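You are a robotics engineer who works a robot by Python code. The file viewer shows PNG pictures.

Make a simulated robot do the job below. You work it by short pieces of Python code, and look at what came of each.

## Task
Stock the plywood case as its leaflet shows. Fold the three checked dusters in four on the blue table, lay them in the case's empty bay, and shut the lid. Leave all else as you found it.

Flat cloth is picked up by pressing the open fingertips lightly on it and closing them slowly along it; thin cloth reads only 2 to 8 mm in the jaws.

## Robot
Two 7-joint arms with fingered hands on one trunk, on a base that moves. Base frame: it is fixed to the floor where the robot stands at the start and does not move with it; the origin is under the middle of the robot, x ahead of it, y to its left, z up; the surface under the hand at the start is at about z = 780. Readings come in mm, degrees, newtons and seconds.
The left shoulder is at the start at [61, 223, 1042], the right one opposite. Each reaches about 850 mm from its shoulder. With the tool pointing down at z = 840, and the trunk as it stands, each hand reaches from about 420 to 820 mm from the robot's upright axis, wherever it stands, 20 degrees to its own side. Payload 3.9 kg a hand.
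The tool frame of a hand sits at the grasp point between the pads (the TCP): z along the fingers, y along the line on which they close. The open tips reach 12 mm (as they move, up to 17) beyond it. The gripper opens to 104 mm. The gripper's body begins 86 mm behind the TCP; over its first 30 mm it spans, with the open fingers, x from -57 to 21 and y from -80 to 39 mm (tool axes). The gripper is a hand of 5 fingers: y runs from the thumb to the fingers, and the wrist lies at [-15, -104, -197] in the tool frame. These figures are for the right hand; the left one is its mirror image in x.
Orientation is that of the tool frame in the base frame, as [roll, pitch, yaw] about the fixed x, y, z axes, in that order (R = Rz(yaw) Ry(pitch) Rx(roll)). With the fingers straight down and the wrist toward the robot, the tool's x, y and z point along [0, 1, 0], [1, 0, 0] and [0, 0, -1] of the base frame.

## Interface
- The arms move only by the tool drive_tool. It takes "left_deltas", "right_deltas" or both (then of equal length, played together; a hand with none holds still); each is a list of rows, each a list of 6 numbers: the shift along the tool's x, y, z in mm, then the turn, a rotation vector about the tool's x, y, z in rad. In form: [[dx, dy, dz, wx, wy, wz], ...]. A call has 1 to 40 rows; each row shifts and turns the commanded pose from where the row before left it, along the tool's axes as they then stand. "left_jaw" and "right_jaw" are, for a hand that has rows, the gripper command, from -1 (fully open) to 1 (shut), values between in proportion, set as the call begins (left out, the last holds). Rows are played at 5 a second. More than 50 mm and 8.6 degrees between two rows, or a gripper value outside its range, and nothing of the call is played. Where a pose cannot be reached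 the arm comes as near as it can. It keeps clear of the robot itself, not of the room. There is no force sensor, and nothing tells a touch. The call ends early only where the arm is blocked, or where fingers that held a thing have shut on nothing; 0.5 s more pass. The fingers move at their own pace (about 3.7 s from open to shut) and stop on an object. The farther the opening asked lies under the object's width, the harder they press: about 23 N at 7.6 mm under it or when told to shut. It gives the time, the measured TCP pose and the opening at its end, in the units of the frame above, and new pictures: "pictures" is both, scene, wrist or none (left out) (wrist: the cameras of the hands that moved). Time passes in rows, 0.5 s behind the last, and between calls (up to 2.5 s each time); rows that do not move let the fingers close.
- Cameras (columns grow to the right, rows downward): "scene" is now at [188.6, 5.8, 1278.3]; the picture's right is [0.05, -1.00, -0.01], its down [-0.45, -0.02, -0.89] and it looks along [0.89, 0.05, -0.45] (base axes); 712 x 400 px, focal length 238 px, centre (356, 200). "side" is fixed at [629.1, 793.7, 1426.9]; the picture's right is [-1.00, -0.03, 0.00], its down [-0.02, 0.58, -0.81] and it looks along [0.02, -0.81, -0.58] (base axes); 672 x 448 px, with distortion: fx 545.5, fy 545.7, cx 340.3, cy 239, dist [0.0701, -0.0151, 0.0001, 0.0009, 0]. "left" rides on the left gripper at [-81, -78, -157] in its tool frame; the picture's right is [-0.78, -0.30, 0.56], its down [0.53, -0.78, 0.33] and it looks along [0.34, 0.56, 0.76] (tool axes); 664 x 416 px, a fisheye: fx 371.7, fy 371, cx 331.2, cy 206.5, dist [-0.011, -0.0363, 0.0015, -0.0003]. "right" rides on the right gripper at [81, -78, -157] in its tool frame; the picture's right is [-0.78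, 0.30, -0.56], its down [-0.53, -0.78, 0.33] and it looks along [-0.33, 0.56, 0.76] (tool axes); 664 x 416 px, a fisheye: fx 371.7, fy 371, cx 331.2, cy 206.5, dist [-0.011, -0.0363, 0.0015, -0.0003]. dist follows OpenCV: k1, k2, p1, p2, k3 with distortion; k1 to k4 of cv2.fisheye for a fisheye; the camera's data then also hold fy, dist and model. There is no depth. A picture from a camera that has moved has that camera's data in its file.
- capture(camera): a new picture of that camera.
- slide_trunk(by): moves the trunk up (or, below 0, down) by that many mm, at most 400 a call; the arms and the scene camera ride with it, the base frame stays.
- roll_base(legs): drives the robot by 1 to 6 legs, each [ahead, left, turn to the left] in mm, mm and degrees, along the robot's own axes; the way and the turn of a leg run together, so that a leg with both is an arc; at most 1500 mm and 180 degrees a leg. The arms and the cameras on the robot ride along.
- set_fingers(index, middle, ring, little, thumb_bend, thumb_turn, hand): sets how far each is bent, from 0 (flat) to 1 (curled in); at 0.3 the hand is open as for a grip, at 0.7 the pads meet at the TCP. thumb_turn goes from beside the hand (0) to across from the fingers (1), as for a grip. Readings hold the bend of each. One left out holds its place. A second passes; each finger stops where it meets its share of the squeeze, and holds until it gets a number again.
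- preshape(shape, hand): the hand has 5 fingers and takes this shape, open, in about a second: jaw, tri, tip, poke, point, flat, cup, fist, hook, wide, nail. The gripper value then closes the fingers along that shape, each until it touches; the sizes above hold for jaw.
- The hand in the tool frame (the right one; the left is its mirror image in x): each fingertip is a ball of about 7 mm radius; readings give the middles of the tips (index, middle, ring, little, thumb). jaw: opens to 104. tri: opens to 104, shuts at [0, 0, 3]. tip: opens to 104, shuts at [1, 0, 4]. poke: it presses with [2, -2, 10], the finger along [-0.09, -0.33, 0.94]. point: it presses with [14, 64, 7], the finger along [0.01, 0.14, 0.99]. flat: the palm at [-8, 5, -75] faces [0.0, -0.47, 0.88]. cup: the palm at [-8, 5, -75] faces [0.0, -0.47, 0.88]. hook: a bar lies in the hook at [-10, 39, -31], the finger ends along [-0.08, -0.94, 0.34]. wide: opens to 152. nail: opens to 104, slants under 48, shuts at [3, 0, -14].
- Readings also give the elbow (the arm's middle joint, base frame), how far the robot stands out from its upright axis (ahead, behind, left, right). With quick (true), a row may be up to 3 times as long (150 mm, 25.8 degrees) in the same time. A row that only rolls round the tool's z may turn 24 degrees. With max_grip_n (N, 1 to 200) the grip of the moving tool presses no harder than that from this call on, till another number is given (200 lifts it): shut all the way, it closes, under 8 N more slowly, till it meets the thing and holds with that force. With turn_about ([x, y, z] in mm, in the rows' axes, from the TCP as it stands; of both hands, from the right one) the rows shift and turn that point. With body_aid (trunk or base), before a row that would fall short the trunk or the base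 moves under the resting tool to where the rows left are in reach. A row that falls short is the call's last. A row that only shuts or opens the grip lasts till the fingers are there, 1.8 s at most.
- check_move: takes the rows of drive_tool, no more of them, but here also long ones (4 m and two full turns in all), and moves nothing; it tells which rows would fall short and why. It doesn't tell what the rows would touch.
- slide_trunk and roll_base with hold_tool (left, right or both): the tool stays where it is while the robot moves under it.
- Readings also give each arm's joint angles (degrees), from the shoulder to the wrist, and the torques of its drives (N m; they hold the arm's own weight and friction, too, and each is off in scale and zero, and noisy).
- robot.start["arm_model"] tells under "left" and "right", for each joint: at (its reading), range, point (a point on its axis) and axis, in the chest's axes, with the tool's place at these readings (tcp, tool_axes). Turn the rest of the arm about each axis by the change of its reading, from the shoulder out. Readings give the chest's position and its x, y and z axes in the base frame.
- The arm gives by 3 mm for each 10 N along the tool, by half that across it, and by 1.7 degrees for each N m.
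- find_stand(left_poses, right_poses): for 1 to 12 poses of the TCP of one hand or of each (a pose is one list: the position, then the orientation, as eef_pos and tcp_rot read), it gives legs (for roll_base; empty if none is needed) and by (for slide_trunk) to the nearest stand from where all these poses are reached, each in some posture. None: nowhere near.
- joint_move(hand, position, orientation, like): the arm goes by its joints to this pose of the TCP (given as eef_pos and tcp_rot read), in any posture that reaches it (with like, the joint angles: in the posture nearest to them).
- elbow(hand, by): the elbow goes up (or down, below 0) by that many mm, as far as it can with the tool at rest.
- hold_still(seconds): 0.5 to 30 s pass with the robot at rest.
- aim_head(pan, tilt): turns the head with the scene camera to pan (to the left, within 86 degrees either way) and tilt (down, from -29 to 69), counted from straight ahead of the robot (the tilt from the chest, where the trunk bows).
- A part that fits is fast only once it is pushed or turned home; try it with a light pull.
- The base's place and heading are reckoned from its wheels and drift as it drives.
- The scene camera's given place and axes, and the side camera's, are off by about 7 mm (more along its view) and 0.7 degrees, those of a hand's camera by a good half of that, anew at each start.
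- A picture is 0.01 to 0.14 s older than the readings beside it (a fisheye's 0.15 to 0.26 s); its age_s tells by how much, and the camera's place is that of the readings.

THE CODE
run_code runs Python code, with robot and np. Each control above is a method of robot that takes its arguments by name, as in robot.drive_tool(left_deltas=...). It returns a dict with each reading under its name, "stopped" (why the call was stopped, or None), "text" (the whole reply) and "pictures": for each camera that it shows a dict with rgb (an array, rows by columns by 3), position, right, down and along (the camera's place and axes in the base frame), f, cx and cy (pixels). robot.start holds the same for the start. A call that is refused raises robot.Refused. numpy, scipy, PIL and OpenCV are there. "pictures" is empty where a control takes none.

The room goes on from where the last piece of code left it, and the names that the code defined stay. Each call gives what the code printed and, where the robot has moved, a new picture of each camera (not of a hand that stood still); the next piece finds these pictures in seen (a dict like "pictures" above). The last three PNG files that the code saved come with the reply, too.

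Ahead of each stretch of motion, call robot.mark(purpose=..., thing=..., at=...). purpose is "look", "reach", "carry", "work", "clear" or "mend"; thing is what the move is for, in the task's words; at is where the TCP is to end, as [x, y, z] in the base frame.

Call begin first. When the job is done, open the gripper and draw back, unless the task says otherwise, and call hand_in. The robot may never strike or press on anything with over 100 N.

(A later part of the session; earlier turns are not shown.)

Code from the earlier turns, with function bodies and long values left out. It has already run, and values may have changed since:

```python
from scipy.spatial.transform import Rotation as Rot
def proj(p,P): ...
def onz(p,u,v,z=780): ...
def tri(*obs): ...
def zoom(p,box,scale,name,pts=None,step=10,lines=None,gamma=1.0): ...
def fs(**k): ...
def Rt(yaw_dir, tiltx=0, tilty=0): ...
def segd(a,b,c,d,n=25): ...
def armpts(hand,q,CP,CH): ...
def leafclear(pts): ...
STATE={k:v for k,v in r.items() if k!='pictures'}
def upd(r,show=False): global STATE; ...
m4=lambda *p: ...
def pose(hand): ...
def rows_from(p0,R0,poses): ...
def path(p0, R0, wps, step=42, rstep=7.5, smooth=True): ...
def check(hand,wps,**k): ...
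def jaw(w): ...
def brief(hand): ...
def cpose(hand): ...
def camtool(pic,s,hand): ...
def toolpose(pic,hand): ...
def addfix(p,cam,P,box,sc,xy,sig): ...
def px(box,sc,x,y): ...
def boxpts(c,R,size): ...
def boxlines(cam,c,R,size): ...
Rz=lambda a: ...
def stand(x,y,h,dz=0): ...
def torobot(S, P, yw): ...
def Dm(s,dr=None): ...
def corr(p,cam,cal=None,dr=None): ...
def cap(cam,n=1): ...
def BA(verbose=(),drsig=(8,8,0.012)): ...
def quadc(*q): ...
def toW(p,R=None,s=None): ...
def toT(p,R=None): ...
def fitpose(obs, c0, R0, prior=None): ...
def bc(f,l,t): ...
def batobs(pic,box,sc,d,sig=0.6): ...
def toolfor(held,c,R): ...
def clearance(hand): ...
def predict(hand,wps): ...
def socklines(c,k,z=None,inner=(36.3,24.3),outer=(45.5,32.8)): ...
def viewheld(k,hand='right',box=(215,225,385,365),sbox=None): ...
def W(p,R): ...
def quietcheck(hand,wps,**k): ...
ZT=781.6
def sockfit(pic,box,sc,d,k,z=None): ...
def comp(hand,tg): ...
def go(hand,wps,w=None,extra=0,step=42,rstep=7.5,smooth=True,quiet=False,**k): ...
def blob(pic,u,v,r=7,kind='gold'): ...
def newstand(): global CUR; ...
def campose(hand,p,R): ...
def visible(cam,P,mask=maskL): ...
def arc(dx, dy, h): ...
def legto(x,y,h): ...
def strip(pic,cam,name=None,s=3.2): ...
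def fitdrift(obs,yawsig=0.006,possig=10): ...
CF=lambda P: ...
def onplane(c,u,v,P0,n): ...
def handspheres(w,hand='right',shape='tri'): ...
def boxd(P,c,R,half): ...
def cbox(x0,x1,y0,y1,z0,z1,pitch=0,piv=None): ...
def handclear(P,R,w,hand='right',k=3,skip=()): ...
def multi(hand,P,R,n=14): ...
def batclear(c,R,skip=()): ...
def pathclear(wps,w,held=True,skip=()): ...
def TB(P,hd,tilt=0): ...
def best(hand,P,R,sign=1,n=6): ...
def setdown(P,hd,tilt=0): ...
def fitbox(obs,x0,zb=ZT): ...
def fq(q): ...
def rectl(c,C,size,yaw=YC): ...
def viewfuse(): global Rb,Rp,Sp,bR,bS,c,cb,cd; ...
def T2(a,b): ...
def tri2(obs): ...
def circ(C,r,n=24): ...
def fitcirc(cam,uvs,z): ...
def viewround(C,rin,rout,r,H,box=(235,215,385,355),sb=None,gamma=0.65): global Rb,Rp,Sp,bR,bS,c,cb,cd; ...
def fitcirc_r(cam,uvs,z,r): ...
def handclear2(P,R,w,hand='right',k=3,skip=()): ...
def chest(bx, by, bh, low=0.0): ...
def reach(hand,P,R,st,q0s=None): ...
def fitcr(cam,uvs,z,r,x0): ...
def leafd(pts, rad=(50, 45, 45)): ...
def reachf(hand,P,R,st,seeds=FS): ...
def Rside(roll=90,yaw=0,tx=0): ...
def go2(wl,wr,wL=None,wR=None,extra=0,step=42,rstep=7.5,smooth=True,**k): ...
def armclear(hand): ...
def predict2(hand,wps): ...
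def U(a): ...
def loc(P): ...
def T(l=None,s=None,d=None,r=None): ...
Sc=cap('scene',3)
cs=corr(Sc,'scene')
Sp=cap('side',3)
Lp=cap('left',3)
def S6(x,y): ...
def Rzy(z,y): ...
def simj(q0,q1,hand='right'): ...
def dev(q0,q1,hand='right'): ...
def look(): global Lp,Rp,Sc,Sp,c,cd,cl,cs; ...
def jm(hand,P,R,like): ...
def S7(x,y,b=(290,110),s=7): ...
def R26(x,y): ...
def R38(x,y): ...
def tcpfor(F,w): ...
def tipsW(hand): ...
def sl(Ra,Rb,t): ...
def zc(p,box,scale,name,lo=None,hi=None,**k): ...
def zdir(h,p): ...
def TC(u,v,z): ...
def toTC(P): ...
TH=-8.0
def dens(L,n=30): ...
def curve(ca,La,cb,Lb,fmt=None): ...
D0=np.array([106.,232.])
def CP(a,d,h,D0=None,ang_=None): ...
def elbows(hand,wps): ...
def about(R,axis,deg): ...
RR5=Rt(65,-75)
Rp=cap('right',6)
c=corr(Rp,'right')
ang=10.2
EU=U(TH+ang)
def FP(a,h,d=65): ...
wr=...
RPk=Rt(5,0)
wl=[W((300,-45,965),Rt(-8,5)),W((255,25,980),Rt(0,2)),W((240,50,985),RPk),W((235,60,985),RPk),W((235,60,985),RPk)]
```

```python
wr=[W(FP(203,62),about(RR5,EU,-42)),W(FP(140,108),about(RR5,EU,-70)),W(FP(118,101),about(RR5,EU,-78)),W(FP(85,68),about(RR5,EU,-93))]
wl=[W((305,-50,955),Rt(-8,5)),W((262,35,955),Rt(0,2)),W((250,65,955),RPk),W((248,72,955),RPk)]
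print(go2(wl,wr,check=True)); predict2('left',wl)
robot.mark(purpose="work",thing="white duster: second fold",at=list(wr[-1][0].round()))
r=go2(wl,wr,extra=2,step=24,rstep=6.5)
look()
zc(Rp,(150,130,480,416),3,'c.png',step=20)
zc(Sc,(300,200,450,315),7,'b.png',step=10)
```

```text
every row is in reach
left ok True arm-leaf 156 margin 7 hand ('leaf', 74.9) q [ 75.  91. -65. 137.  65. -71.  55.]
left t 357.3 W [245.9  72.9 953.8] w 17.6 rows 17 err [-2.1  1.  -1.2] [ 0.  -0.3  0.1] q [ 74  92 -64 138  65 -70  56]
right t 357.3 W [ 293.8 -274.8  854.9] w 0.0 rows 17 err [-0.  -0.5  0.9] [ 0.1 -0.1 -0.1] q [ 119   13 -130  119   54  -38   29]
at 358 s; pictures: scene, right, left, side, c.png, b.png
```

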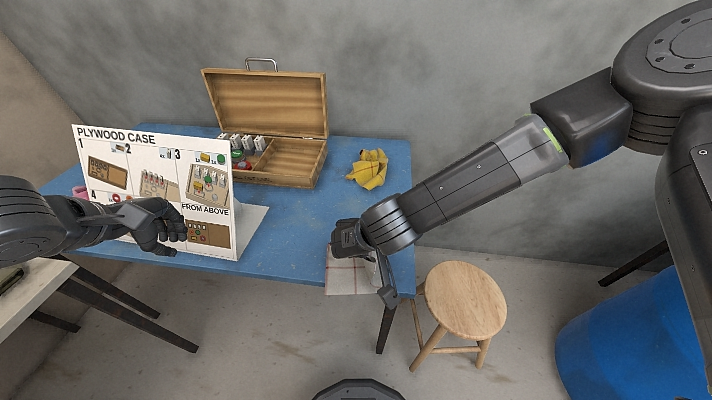

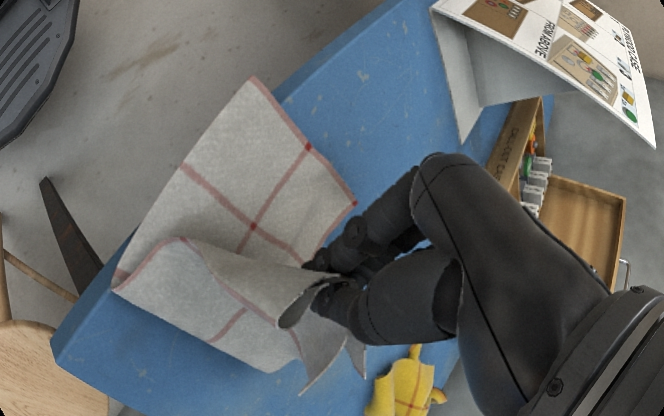

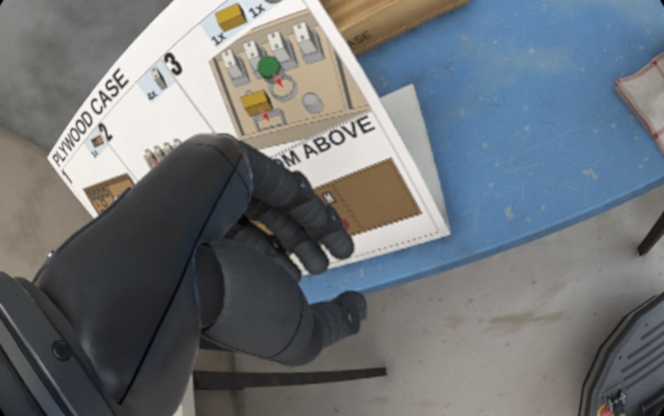

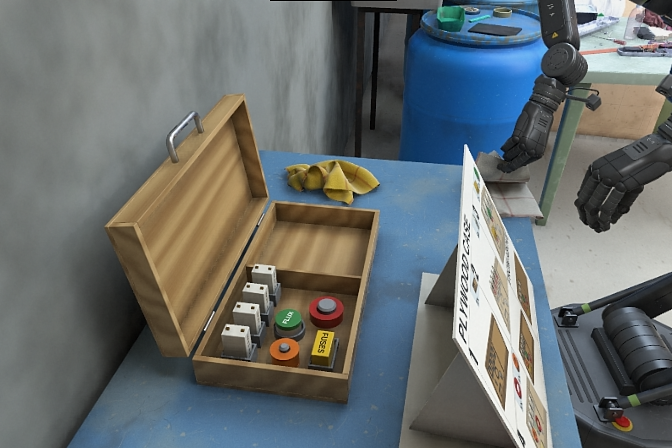

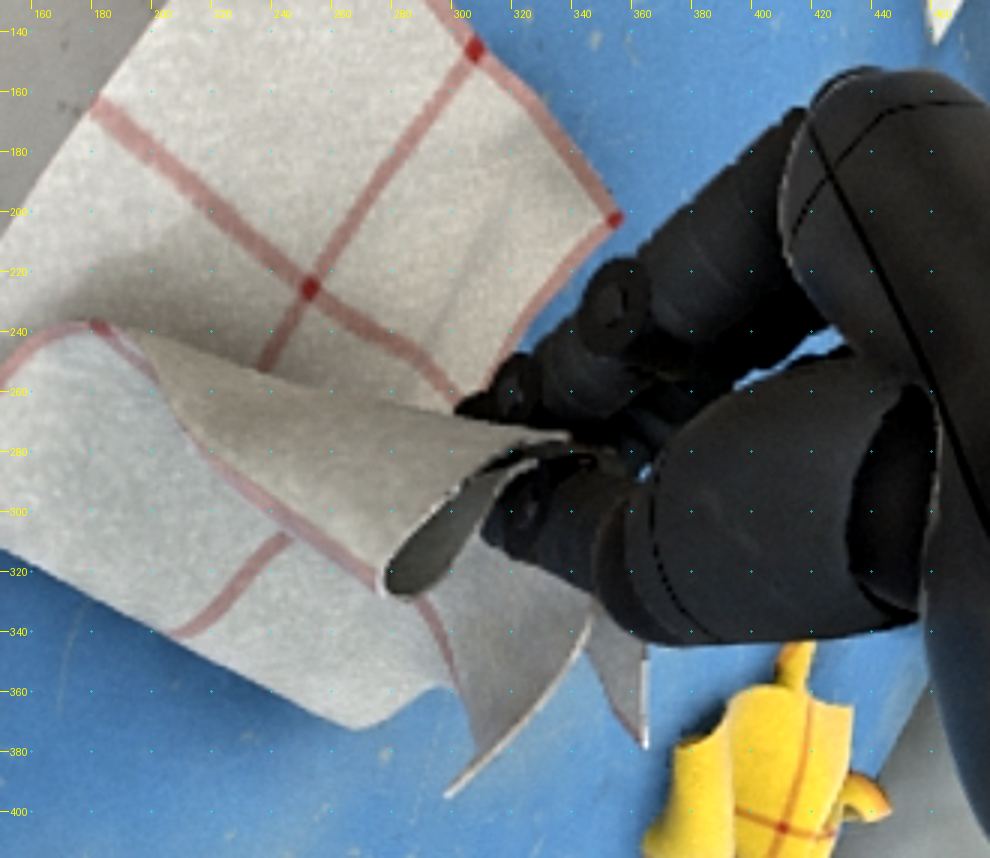

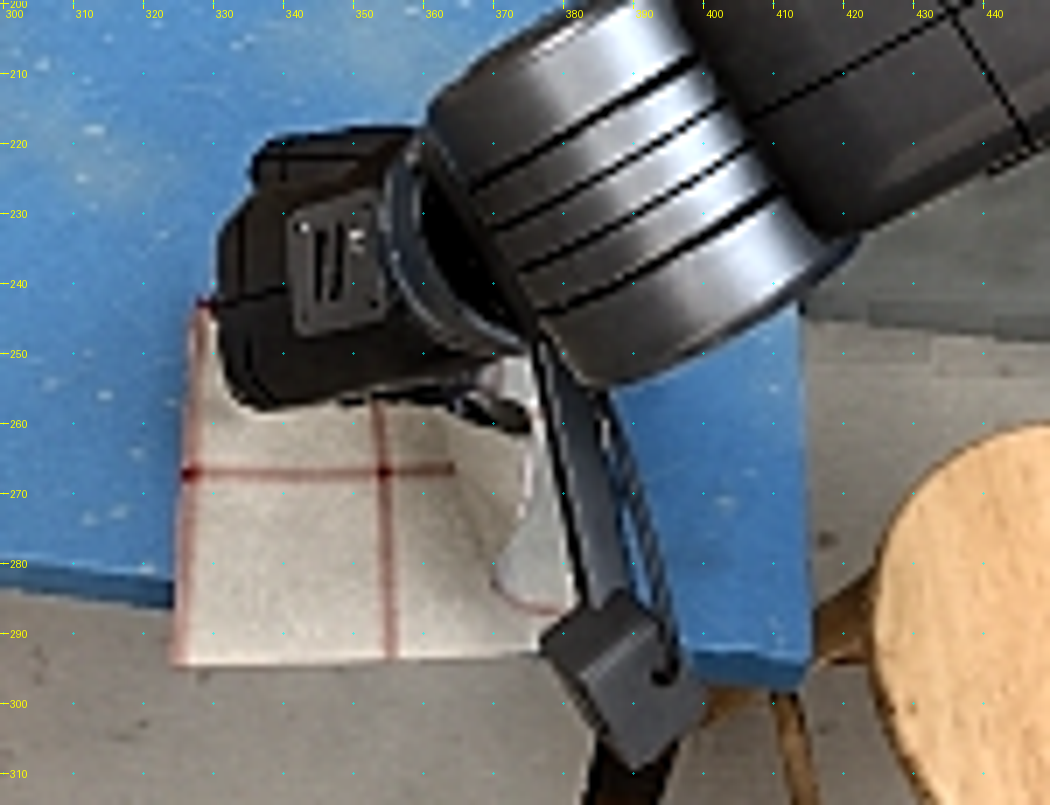

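```python
def toCP(P):
    t=np.radians(ang); q=toTC(P); d=D0-q[:2]
    return np.array([d@np.array([-np.sin(t),np.cos(t)]),d@np.array([np.cos(t),np.sin(t)]),q[2]-ZT-2])
for k,p_ in {'l1':(308,146),'11':(253,226),'c1':(180,165),'A':(354.5,202.5),'creaseL':(252,77),'2nd crease near':(113,288),'2nd crease far':(270,372)}.items(): print(k,toCP(onz(c,*p_,ZT+5)).round(1))
print(tri((c,183,238),(cs,370.5,283)), toCP(tri((c,183,238),(cs,370.5,283))[0]).round(1))
curve(c,[(150,255),(183,238),(200,255),(215,285),(245,303),(278,325)],cs,[(379,287),(373,286),(370,282),(372,277),(374.5,272),(375,262),(376,255)],toCP)
print('TCP',toCP(toW(pose('right')[0])).round(1))
zc(Sp,(465,130,555,230),10,'a.png',step=10)
```

```text
l1 [ 4.4 71.6  3. ]
11 [72.8 74.3  3. ]
c1 [ 73.3 140.2   3. ]
A [ 3.6 -2.5  3. ]
creaseL [  4.2 138.1   3. ]
2nd crease near [149.7 135.    3. ]
2nd crease far [158.6 -15.2   3. ]
(array([ 229.9, -297.5,  815.9]), [[0.1, 0.5], [-0.1, 0.1]]) [105.7 129.7  32.3]
(150, 255) [377.3 286.7] [122.4 129.9  11.8] 0.1
(183, 238) [372.3 285. ] [106.7 149.5  65.9] 0.0
(200, 255) [371.4 278.4] [108.  124.6  44.7] 0.0
(215, 285) [374.5 271.4] [116.4 108.7  45.4] 0.1
(245, 303) [374.8 266.2] [115.6 109.1  70.5] 0.0
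(278, 325) [375.3 259.8] [116.4 103.8  88.4] 0.0
TCP [85.5 65.  71.3]
at 358 s; pictures: a.png
```

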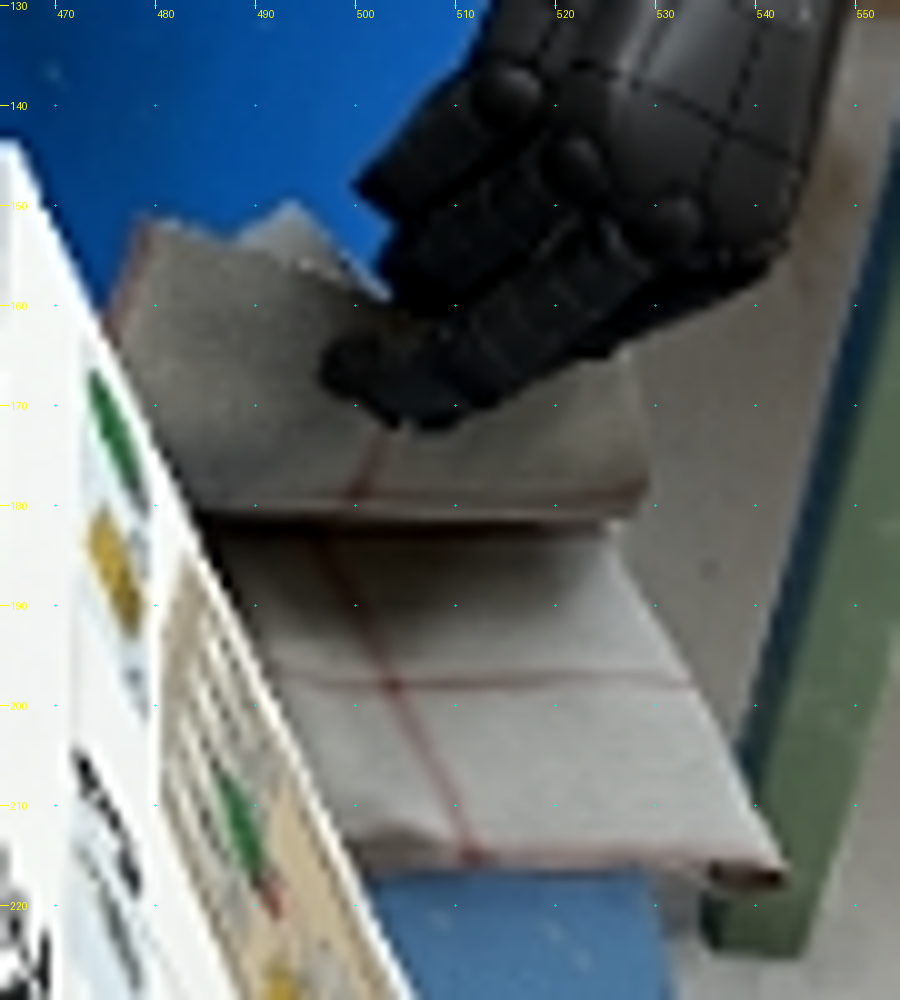

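```python
wr=[W(FP(62,72),about(RR5,EU,-102)),W(FP(42,48),about(RR5,EU,-112))]
print(quietcheck('right',wr))
r=go('right',wr,extra=2,step=14,rstep=5)
look()
zc(Rp,(100,90,430,416),3,'c.png',step=20)
zc(Sp,(465,130,555,230),10,'a.png',step=10)
zc(Sc,(300,200,450,315),7,'b.png',step=10)
```

```text
every row is in reach
right t 359.2 W [ 291.7 -231.9  834.7] [-140.6, 24.7, -169.3] w 0.0 rows 7 err [-0.5 -0.6  0.7] [-0.   0.3 -0.2] q [ 111   -3 -122  104   71  -59   12]
at 360 s; pictures: scene, right, side, c.png, a.png, b.png
```

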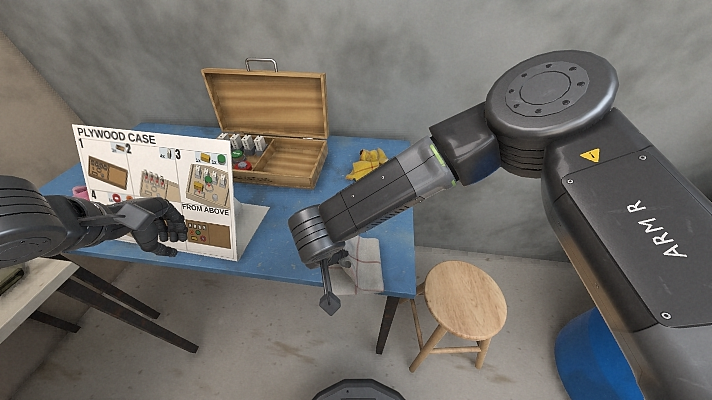

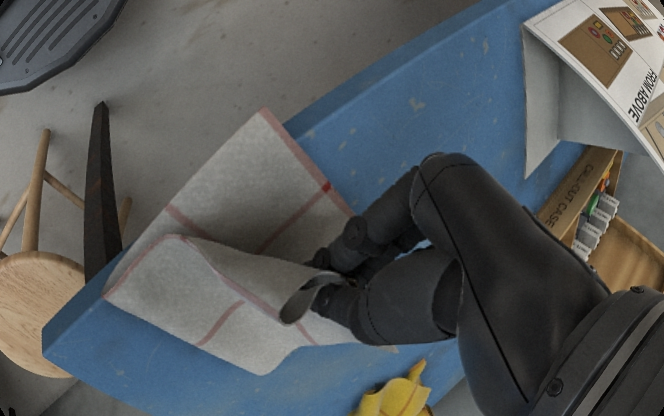

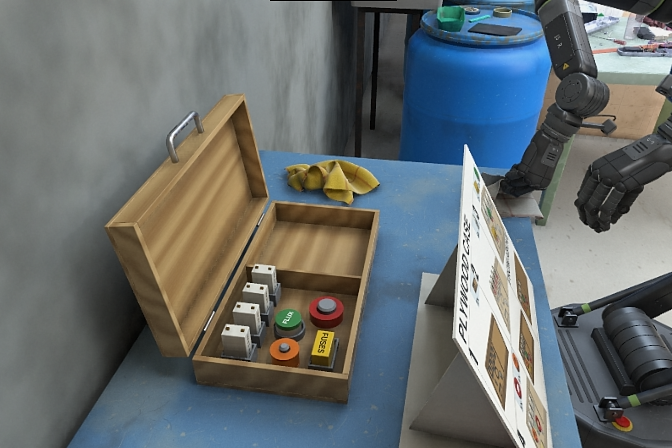

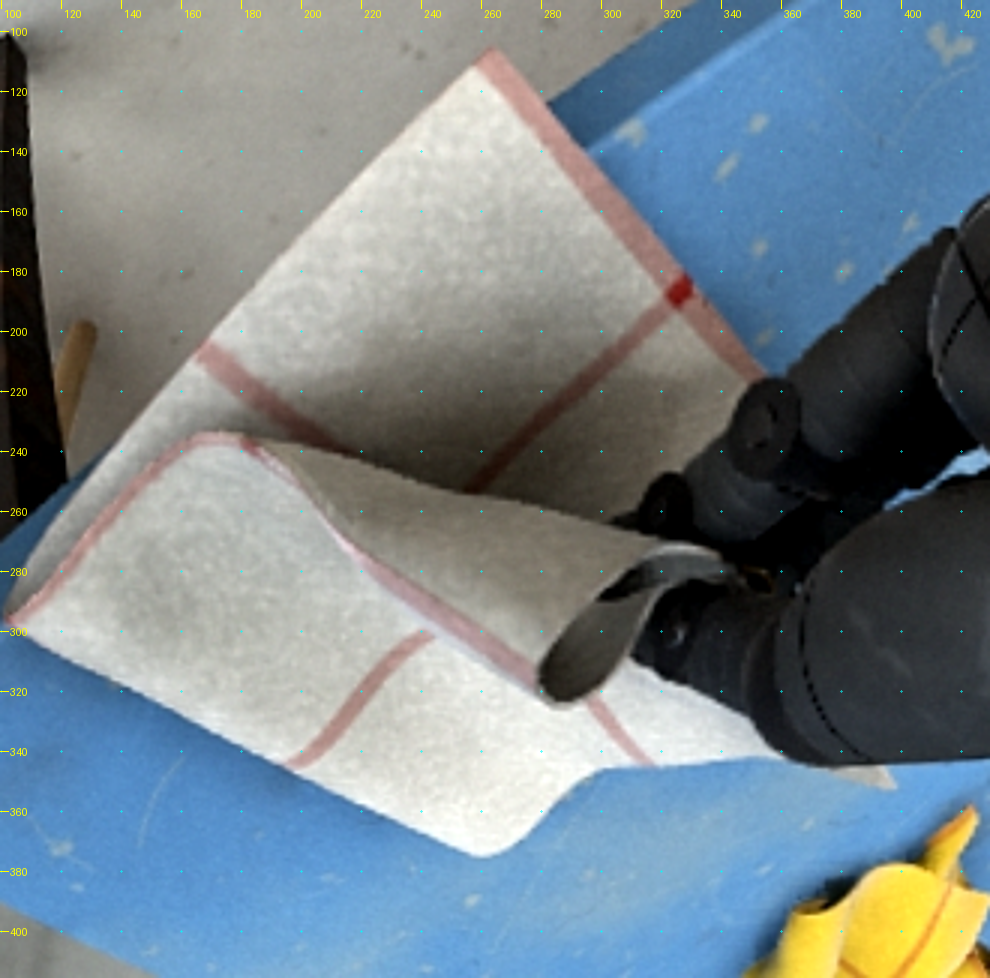

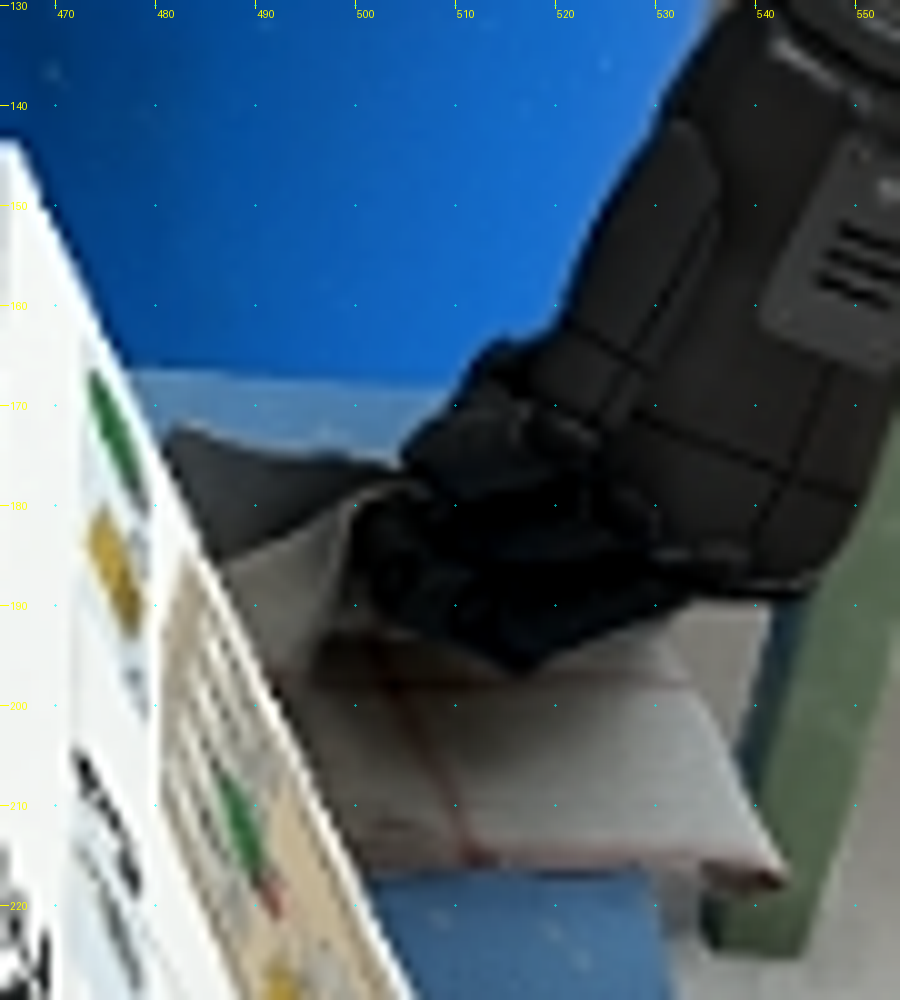

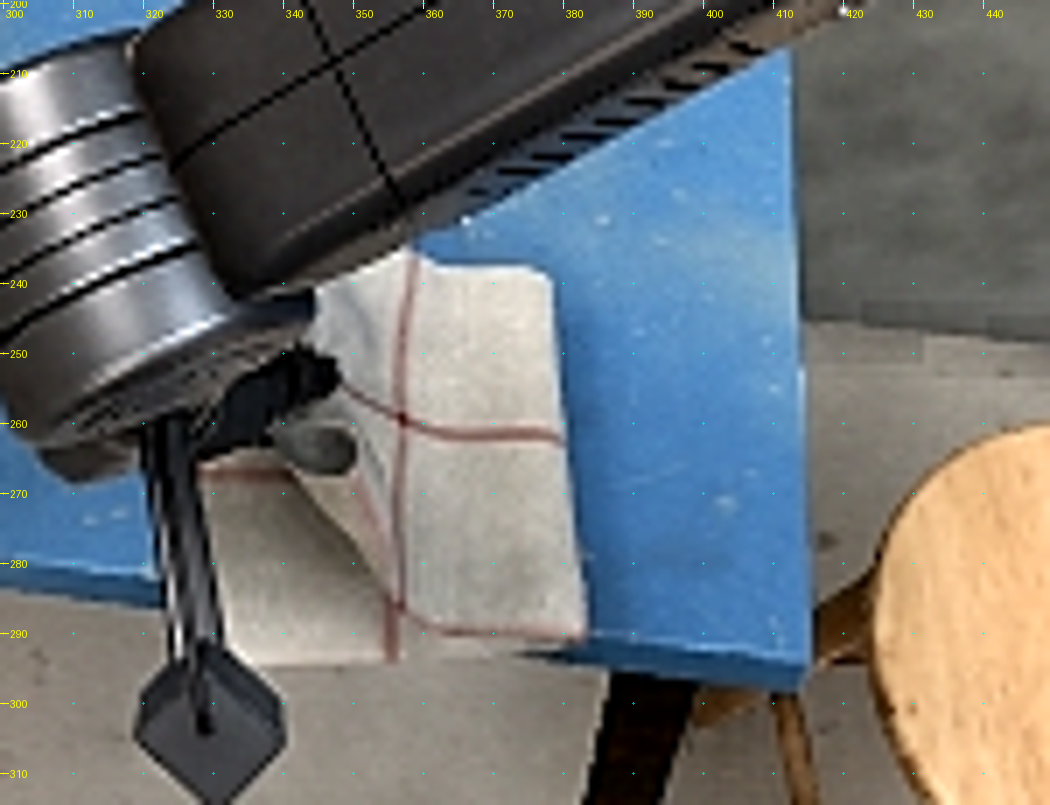

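```python
RF=about(RR5,EU,-119)
wr=[W(FP(32,29),about(RR5,EU,-116)),W(FP(27,14),RF)]
print(quietcheck('right',wr))
r=go('right',wr,extra=2,step=12,rstep=5)
look()
print([toCP(t).round(1) for t in tipsW('right')])
zc(Rp,(100,90,430,416),3,'c.png',step=20)
zc(Sc,(300,200,450,315),7,'b.png',step=10)
```

```text
every row is in reach
right t 360.9 W [ 290.6 -216.4  801. ] [-133.1, 23.7, -166.1] w 0.0 rows 6 err [-0.9  0.   1. ] [-0.1 -0.2  0. ] q [ 101   -8 -120   95   68  -69    7]
[array([31.2, 72.5, 10.3]), array([25.7, 53.3, 18.4]), array([-18. ,  73.2,  72.2]), array([-22.1,  64.5,  79.3]), array([33.6, 63.8, 21.5])]
at 361 s; pictures: scene, right, side, c.png, b.png
```

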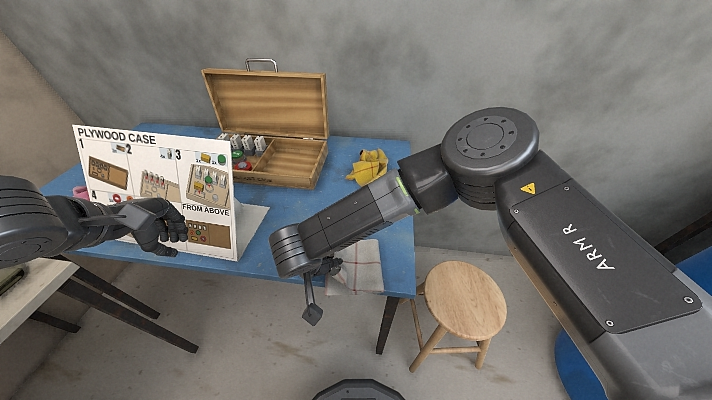

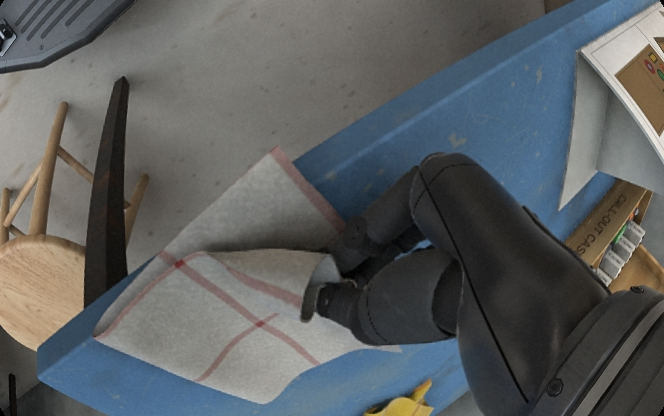

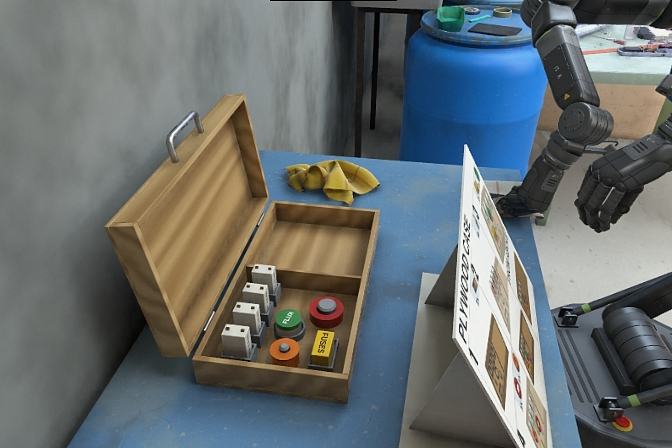

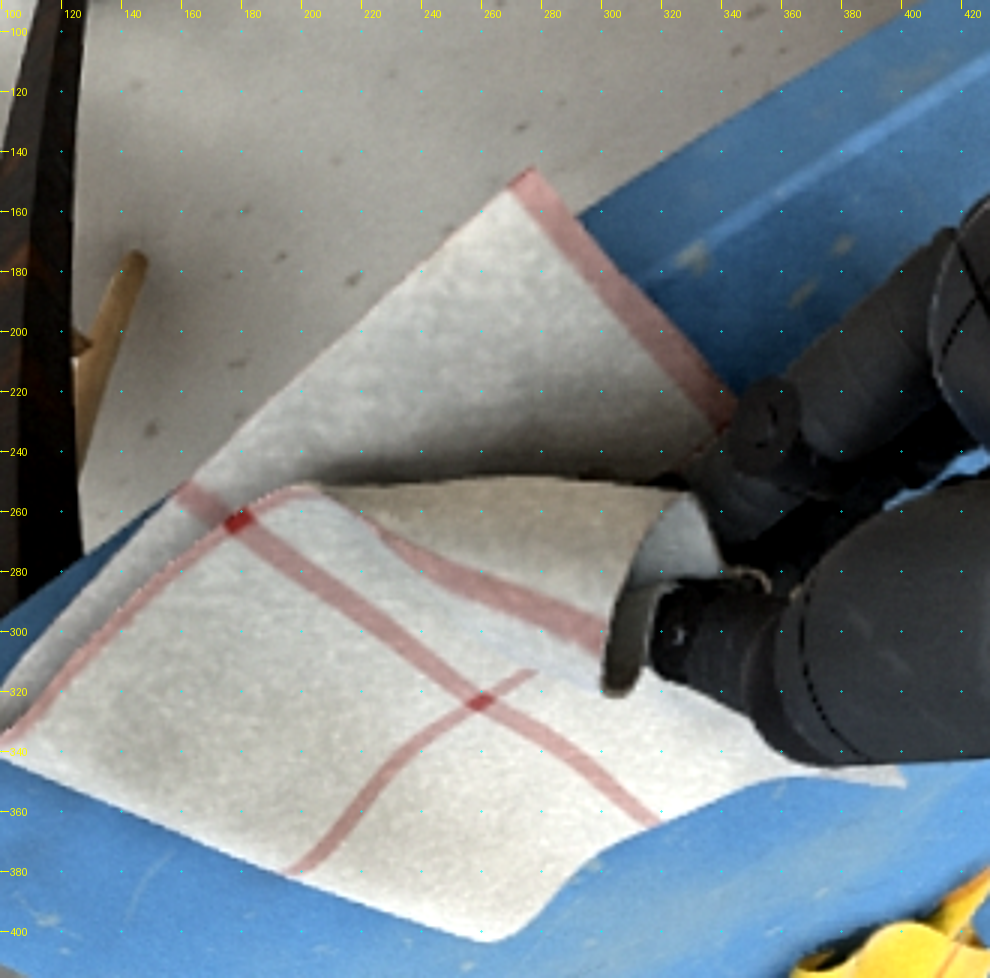

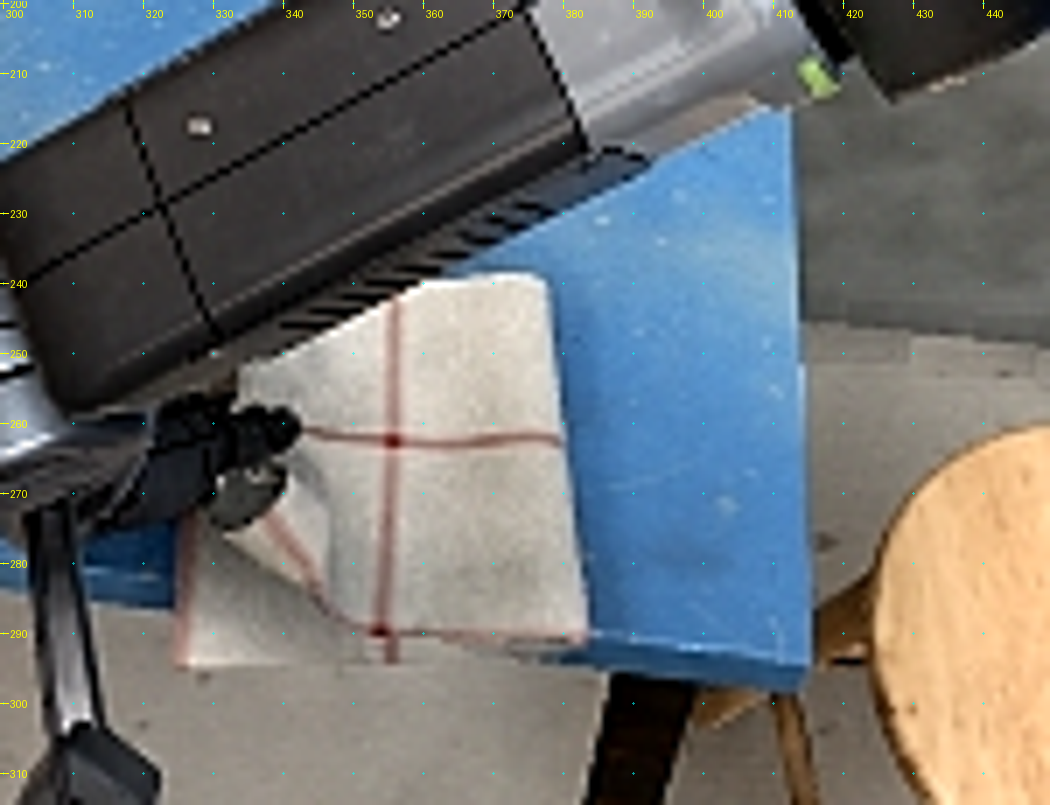

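```python
for yw,tx in [(20,-45),(30,-45),(20,-60),(35,-55)]:
    RG=Rt(yw,tx)
    wr=[W(FP(24,22),RF),W(FP(-15,22,82),about(RR5,EU,-113)),W(FP(-28,45,100),about(RR5,EU,-100)),W(FP(20,85,125),sl(about(RR5,EU,-100),RG,0.5)),W(FP(70,45,125),RG),W(FP(70,0,125),RG),W(FP(70,0,145),RG)]
    print(yw,tx,np.degrees(Rot.from_matrix(RF.T@RG).magnitude()).round(),quietcheck('right',wr)); predict2('right',wr)
```

```text
20 -45 107.0 every row is in reach
right ok True arm-leaf 204 margin 9 hand ('leaf', 146.7) q [  58.   24. -124.  124.  -47.  -96.  105.]
30 -45 102.0 every row is in reach
right ok True arm-leaf 204 margin 8 hand ('leaf', 146.6) q [  53.   35. -116.  125.  -53.  -75.  102.]
20 -60 115.0 every row is in reach
right ok True arm-leaf 204 margin 9 hand ('leaf', 146.7) q [  51.   24. -125.  114.  -67.  -98.  109.]
35 -55 107.0 every row is in reach
right ok True arm-leaf 204 margin 9 hand ('leaf', 146.7) q [  45.   39. -110.  119.  -73.  -65.  111.]
at 361 s; pictures: scene, side
```

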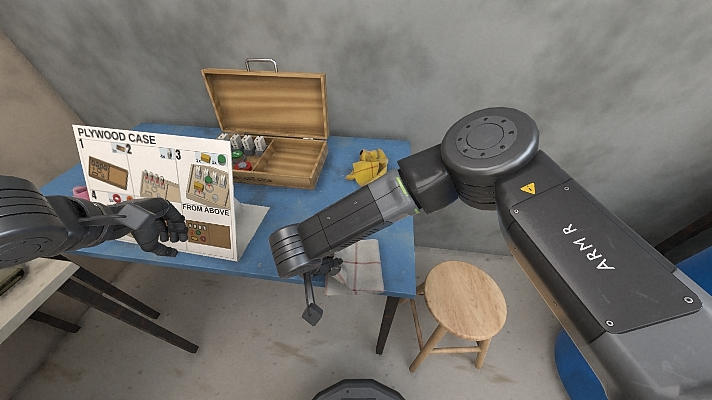

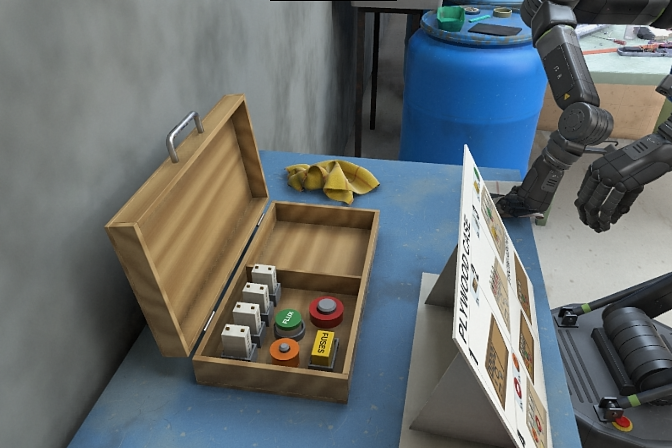

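```python
RG=Rt(30,-48)
robot.mark(purpose="clear",thing="white duster: let go after the second fold",at=list(toT(FP(20,85,135),RG)[0].round()))
r=go('right',[W(FP(25,22),RF)],w=15,extra=1)
wr=[W(FP(-15,22,82),about(RR5,EU,-114))+(14,),W(FP(-28,45,100),about(RR5,EU,-102)),W(FP(15,85,135),sl(about(RR5,EU,-100),RG,0.55))]
print(quietcheck('right',wr))
r=go('right',wr,extra=2,step=30)
look()
zc(Sc,(300,200,450,315),7,'b.png',step=10)
```

```text
right t 361.9 W [ 291.  -214.8  808.2] [-133.1, 23.7, -166.1] w 17.0 rows 2 err [-0.5 -0.4  0.2] [-0.1 -0.2  0. ] q [ 101   -7 -118   95   68  -71    6]
every row is in reach
right t 365.1 W [ 219.9 -207.4  872.1] [159.6, 22.4, 141.9] w 16.4 rows 14 err [-1.3 -0.3  1.1] [ 0.1  0.1 -0.3] q [ 68  24 -94 136   5 -77  48]
at 365 s; pictures: scene, right, side, b.png
```

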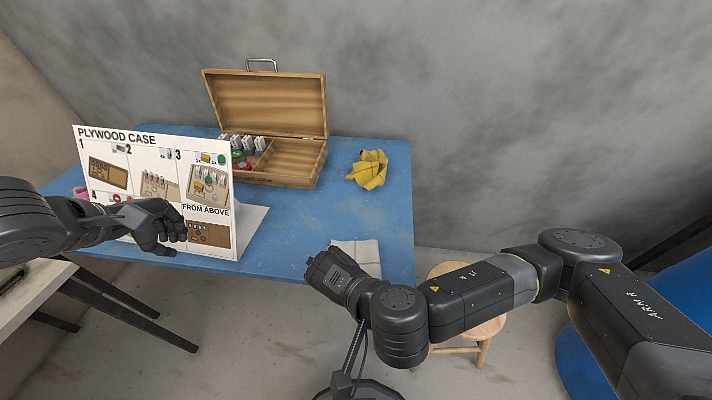

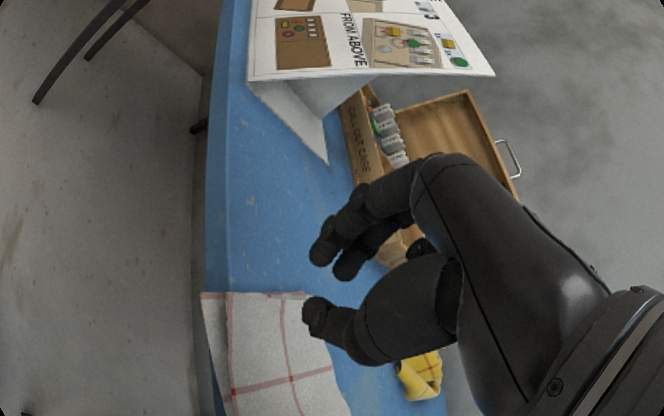

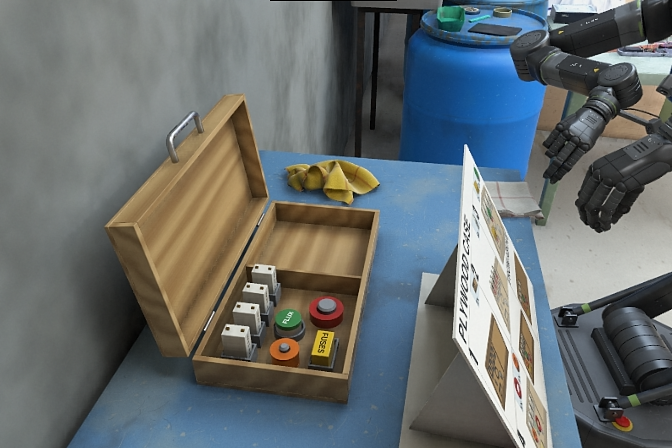

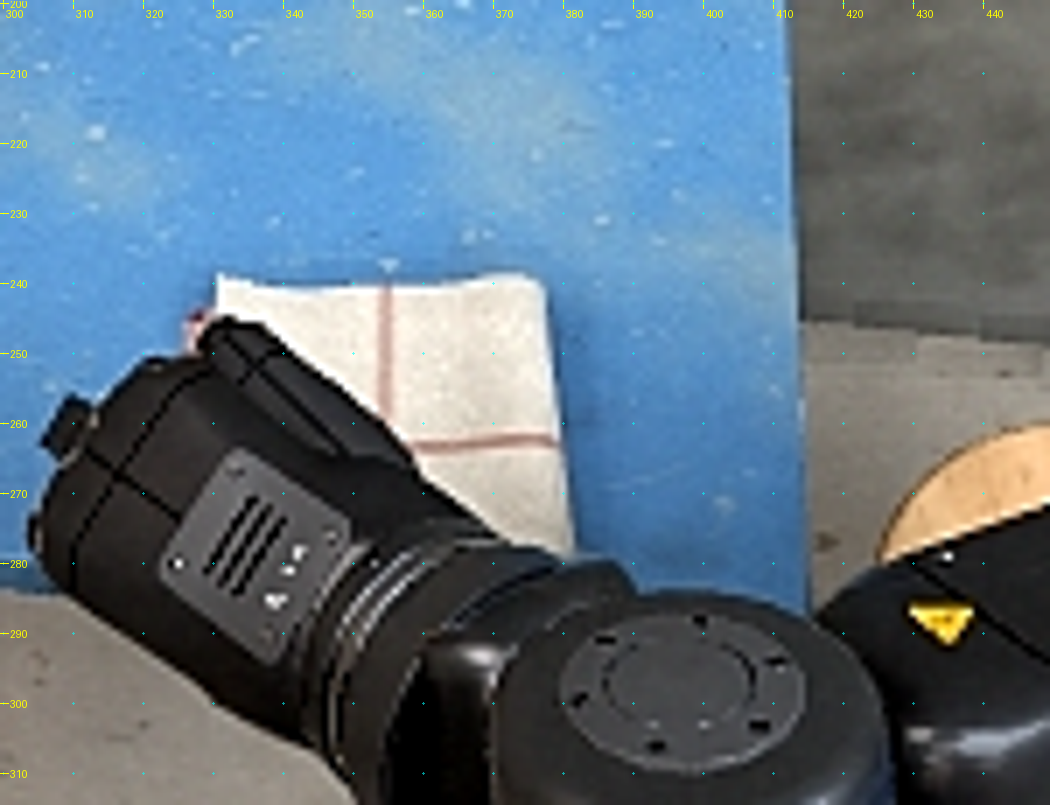

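```python
zc(Rp,(180,270,380,416),5,'c.png',step=10)
zc(Sp,(470,165,555,230),11,'a.png',step=10)
for k,p_ in {'low near L':(202,292),'up near L':(226,293),'low c1':(218,390),'up c':(234,390.5),'up mid':(292,378),'up far':(332,367)}.items(): print(k,toCP(onz(c,*p_,ZT+7)).round(1),toTC(onz(c,*p_,ZT+7)).round(1))
for k,p_ in {'far R':(377,239.5),'far L':(331,239.5),'A':(328,244.5),'line':(354.5,240.5),'R mid':(379,262.5)}.items(): print(k,toCP(onz(cs,*p_,ZT+9)).round(1))
```

```text
low near L [  1.5 144.5   5. ] [-35.9 204.9 788.6]
up near L [  1.9 121.3   5. ] [-13.  208.7 788.6]
low c1 [ 64.2 147.5   5. ] [-27.8 142.7 788.6]
up c [ 67.4 133.2   5. ] [-13.2 142.1 788.6]
up mid [72.4 63.9  5. ] [ 55.9 149.5 788.6]
up far [76.9 -7.2  5. ] [126.7 157.6 788.6]
far R [136.   -4.4   7. ]
far L [ 10.7 -10.2   7. ]
A [3.2 5.5 7. ]
line [74.6 -4.   7. ]
R mid [133.8  65.    7. ]
at 365 s; pictures: c.png, a.png
```

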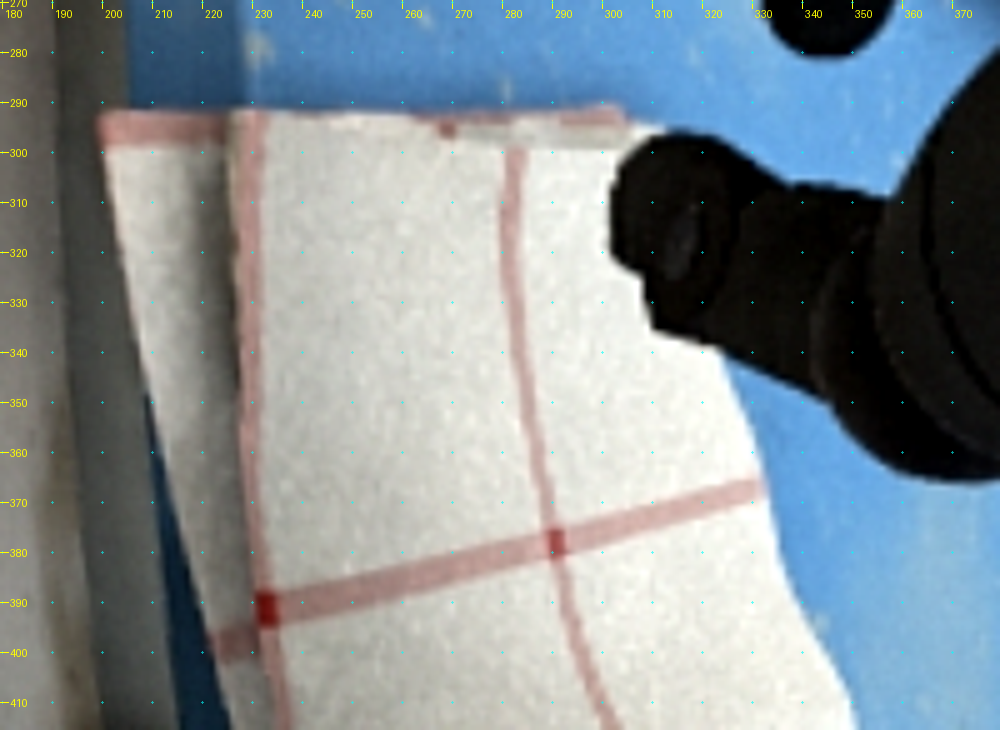

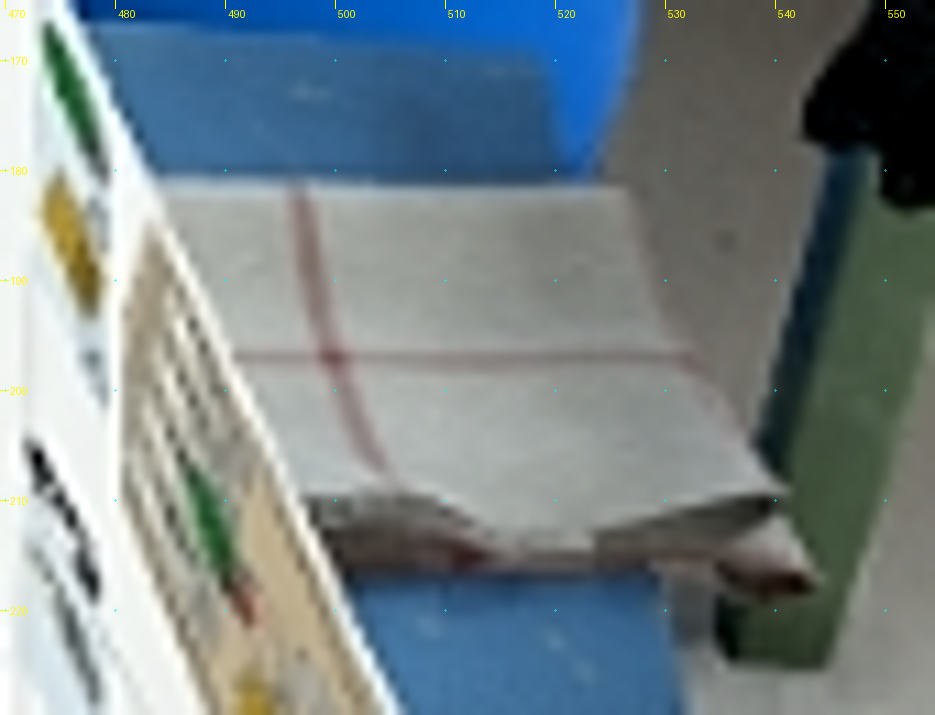

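```python
wr=[W(TC(-38,150,835),sl(toW(*cpose('right'))[1],RG,0.7)),W(TC(-45,122,792),RG),W(TC(6,128,789),RG)+(20,),W(TC(6,128,768.7),RG)+(10,),W(TC(-10,125,768.7),RG)+(6,)]
print(quietcheck('right',wr,step=30)); predict2('right',wr)
robot.mark(purpose="reach",thing="folded white duster",at=list(wr[-1][0].round()))
r=go('right',wr,w=62,extra=2,step=30,smooth=False)
look()
print(STATE['right_fingertips'],[toTC(t).round(1) for t in tipsW('right')])
zc(Rp,(180,170,480,416),3.4,'c.png',step=20)
zc(Sc,(300,200,450,315),7,'b.png',step=10)
```

```text
every row is in reach
right ok True arm-leaf 380 margin 6 hand ('leaf', 246.8) q [ 35.  41. -97. 120. -64. -60. 101.]
right t 368.5 W [ 224.5 -277.5  769.6] [132.2, 0.2, 117.6] w 59.6 rows 15 err [-1.2 -0.8  0.9] [ 0.2 -0.1 -0.1] q [ 36  41 -98 121 -64 -60 100]
[[8.0, 38.3, 3.6], [-9.2, 37.9, 4.1], [-24.7, -7.2, -54.4], [-36.7, -8.2, -61.4], [0.7, -38.6, 3.1]] [array([  6.3, 147.9, 795.5]), array([ 17. , 134.4, 795. ]), array([-31.5,  76.9, 800.9]), array([-28.7,  63.8, 804.9]), array([-30. , 110. , 738.9])]
at 368 s; pictures: scene, right, side, c.png, b.png
```

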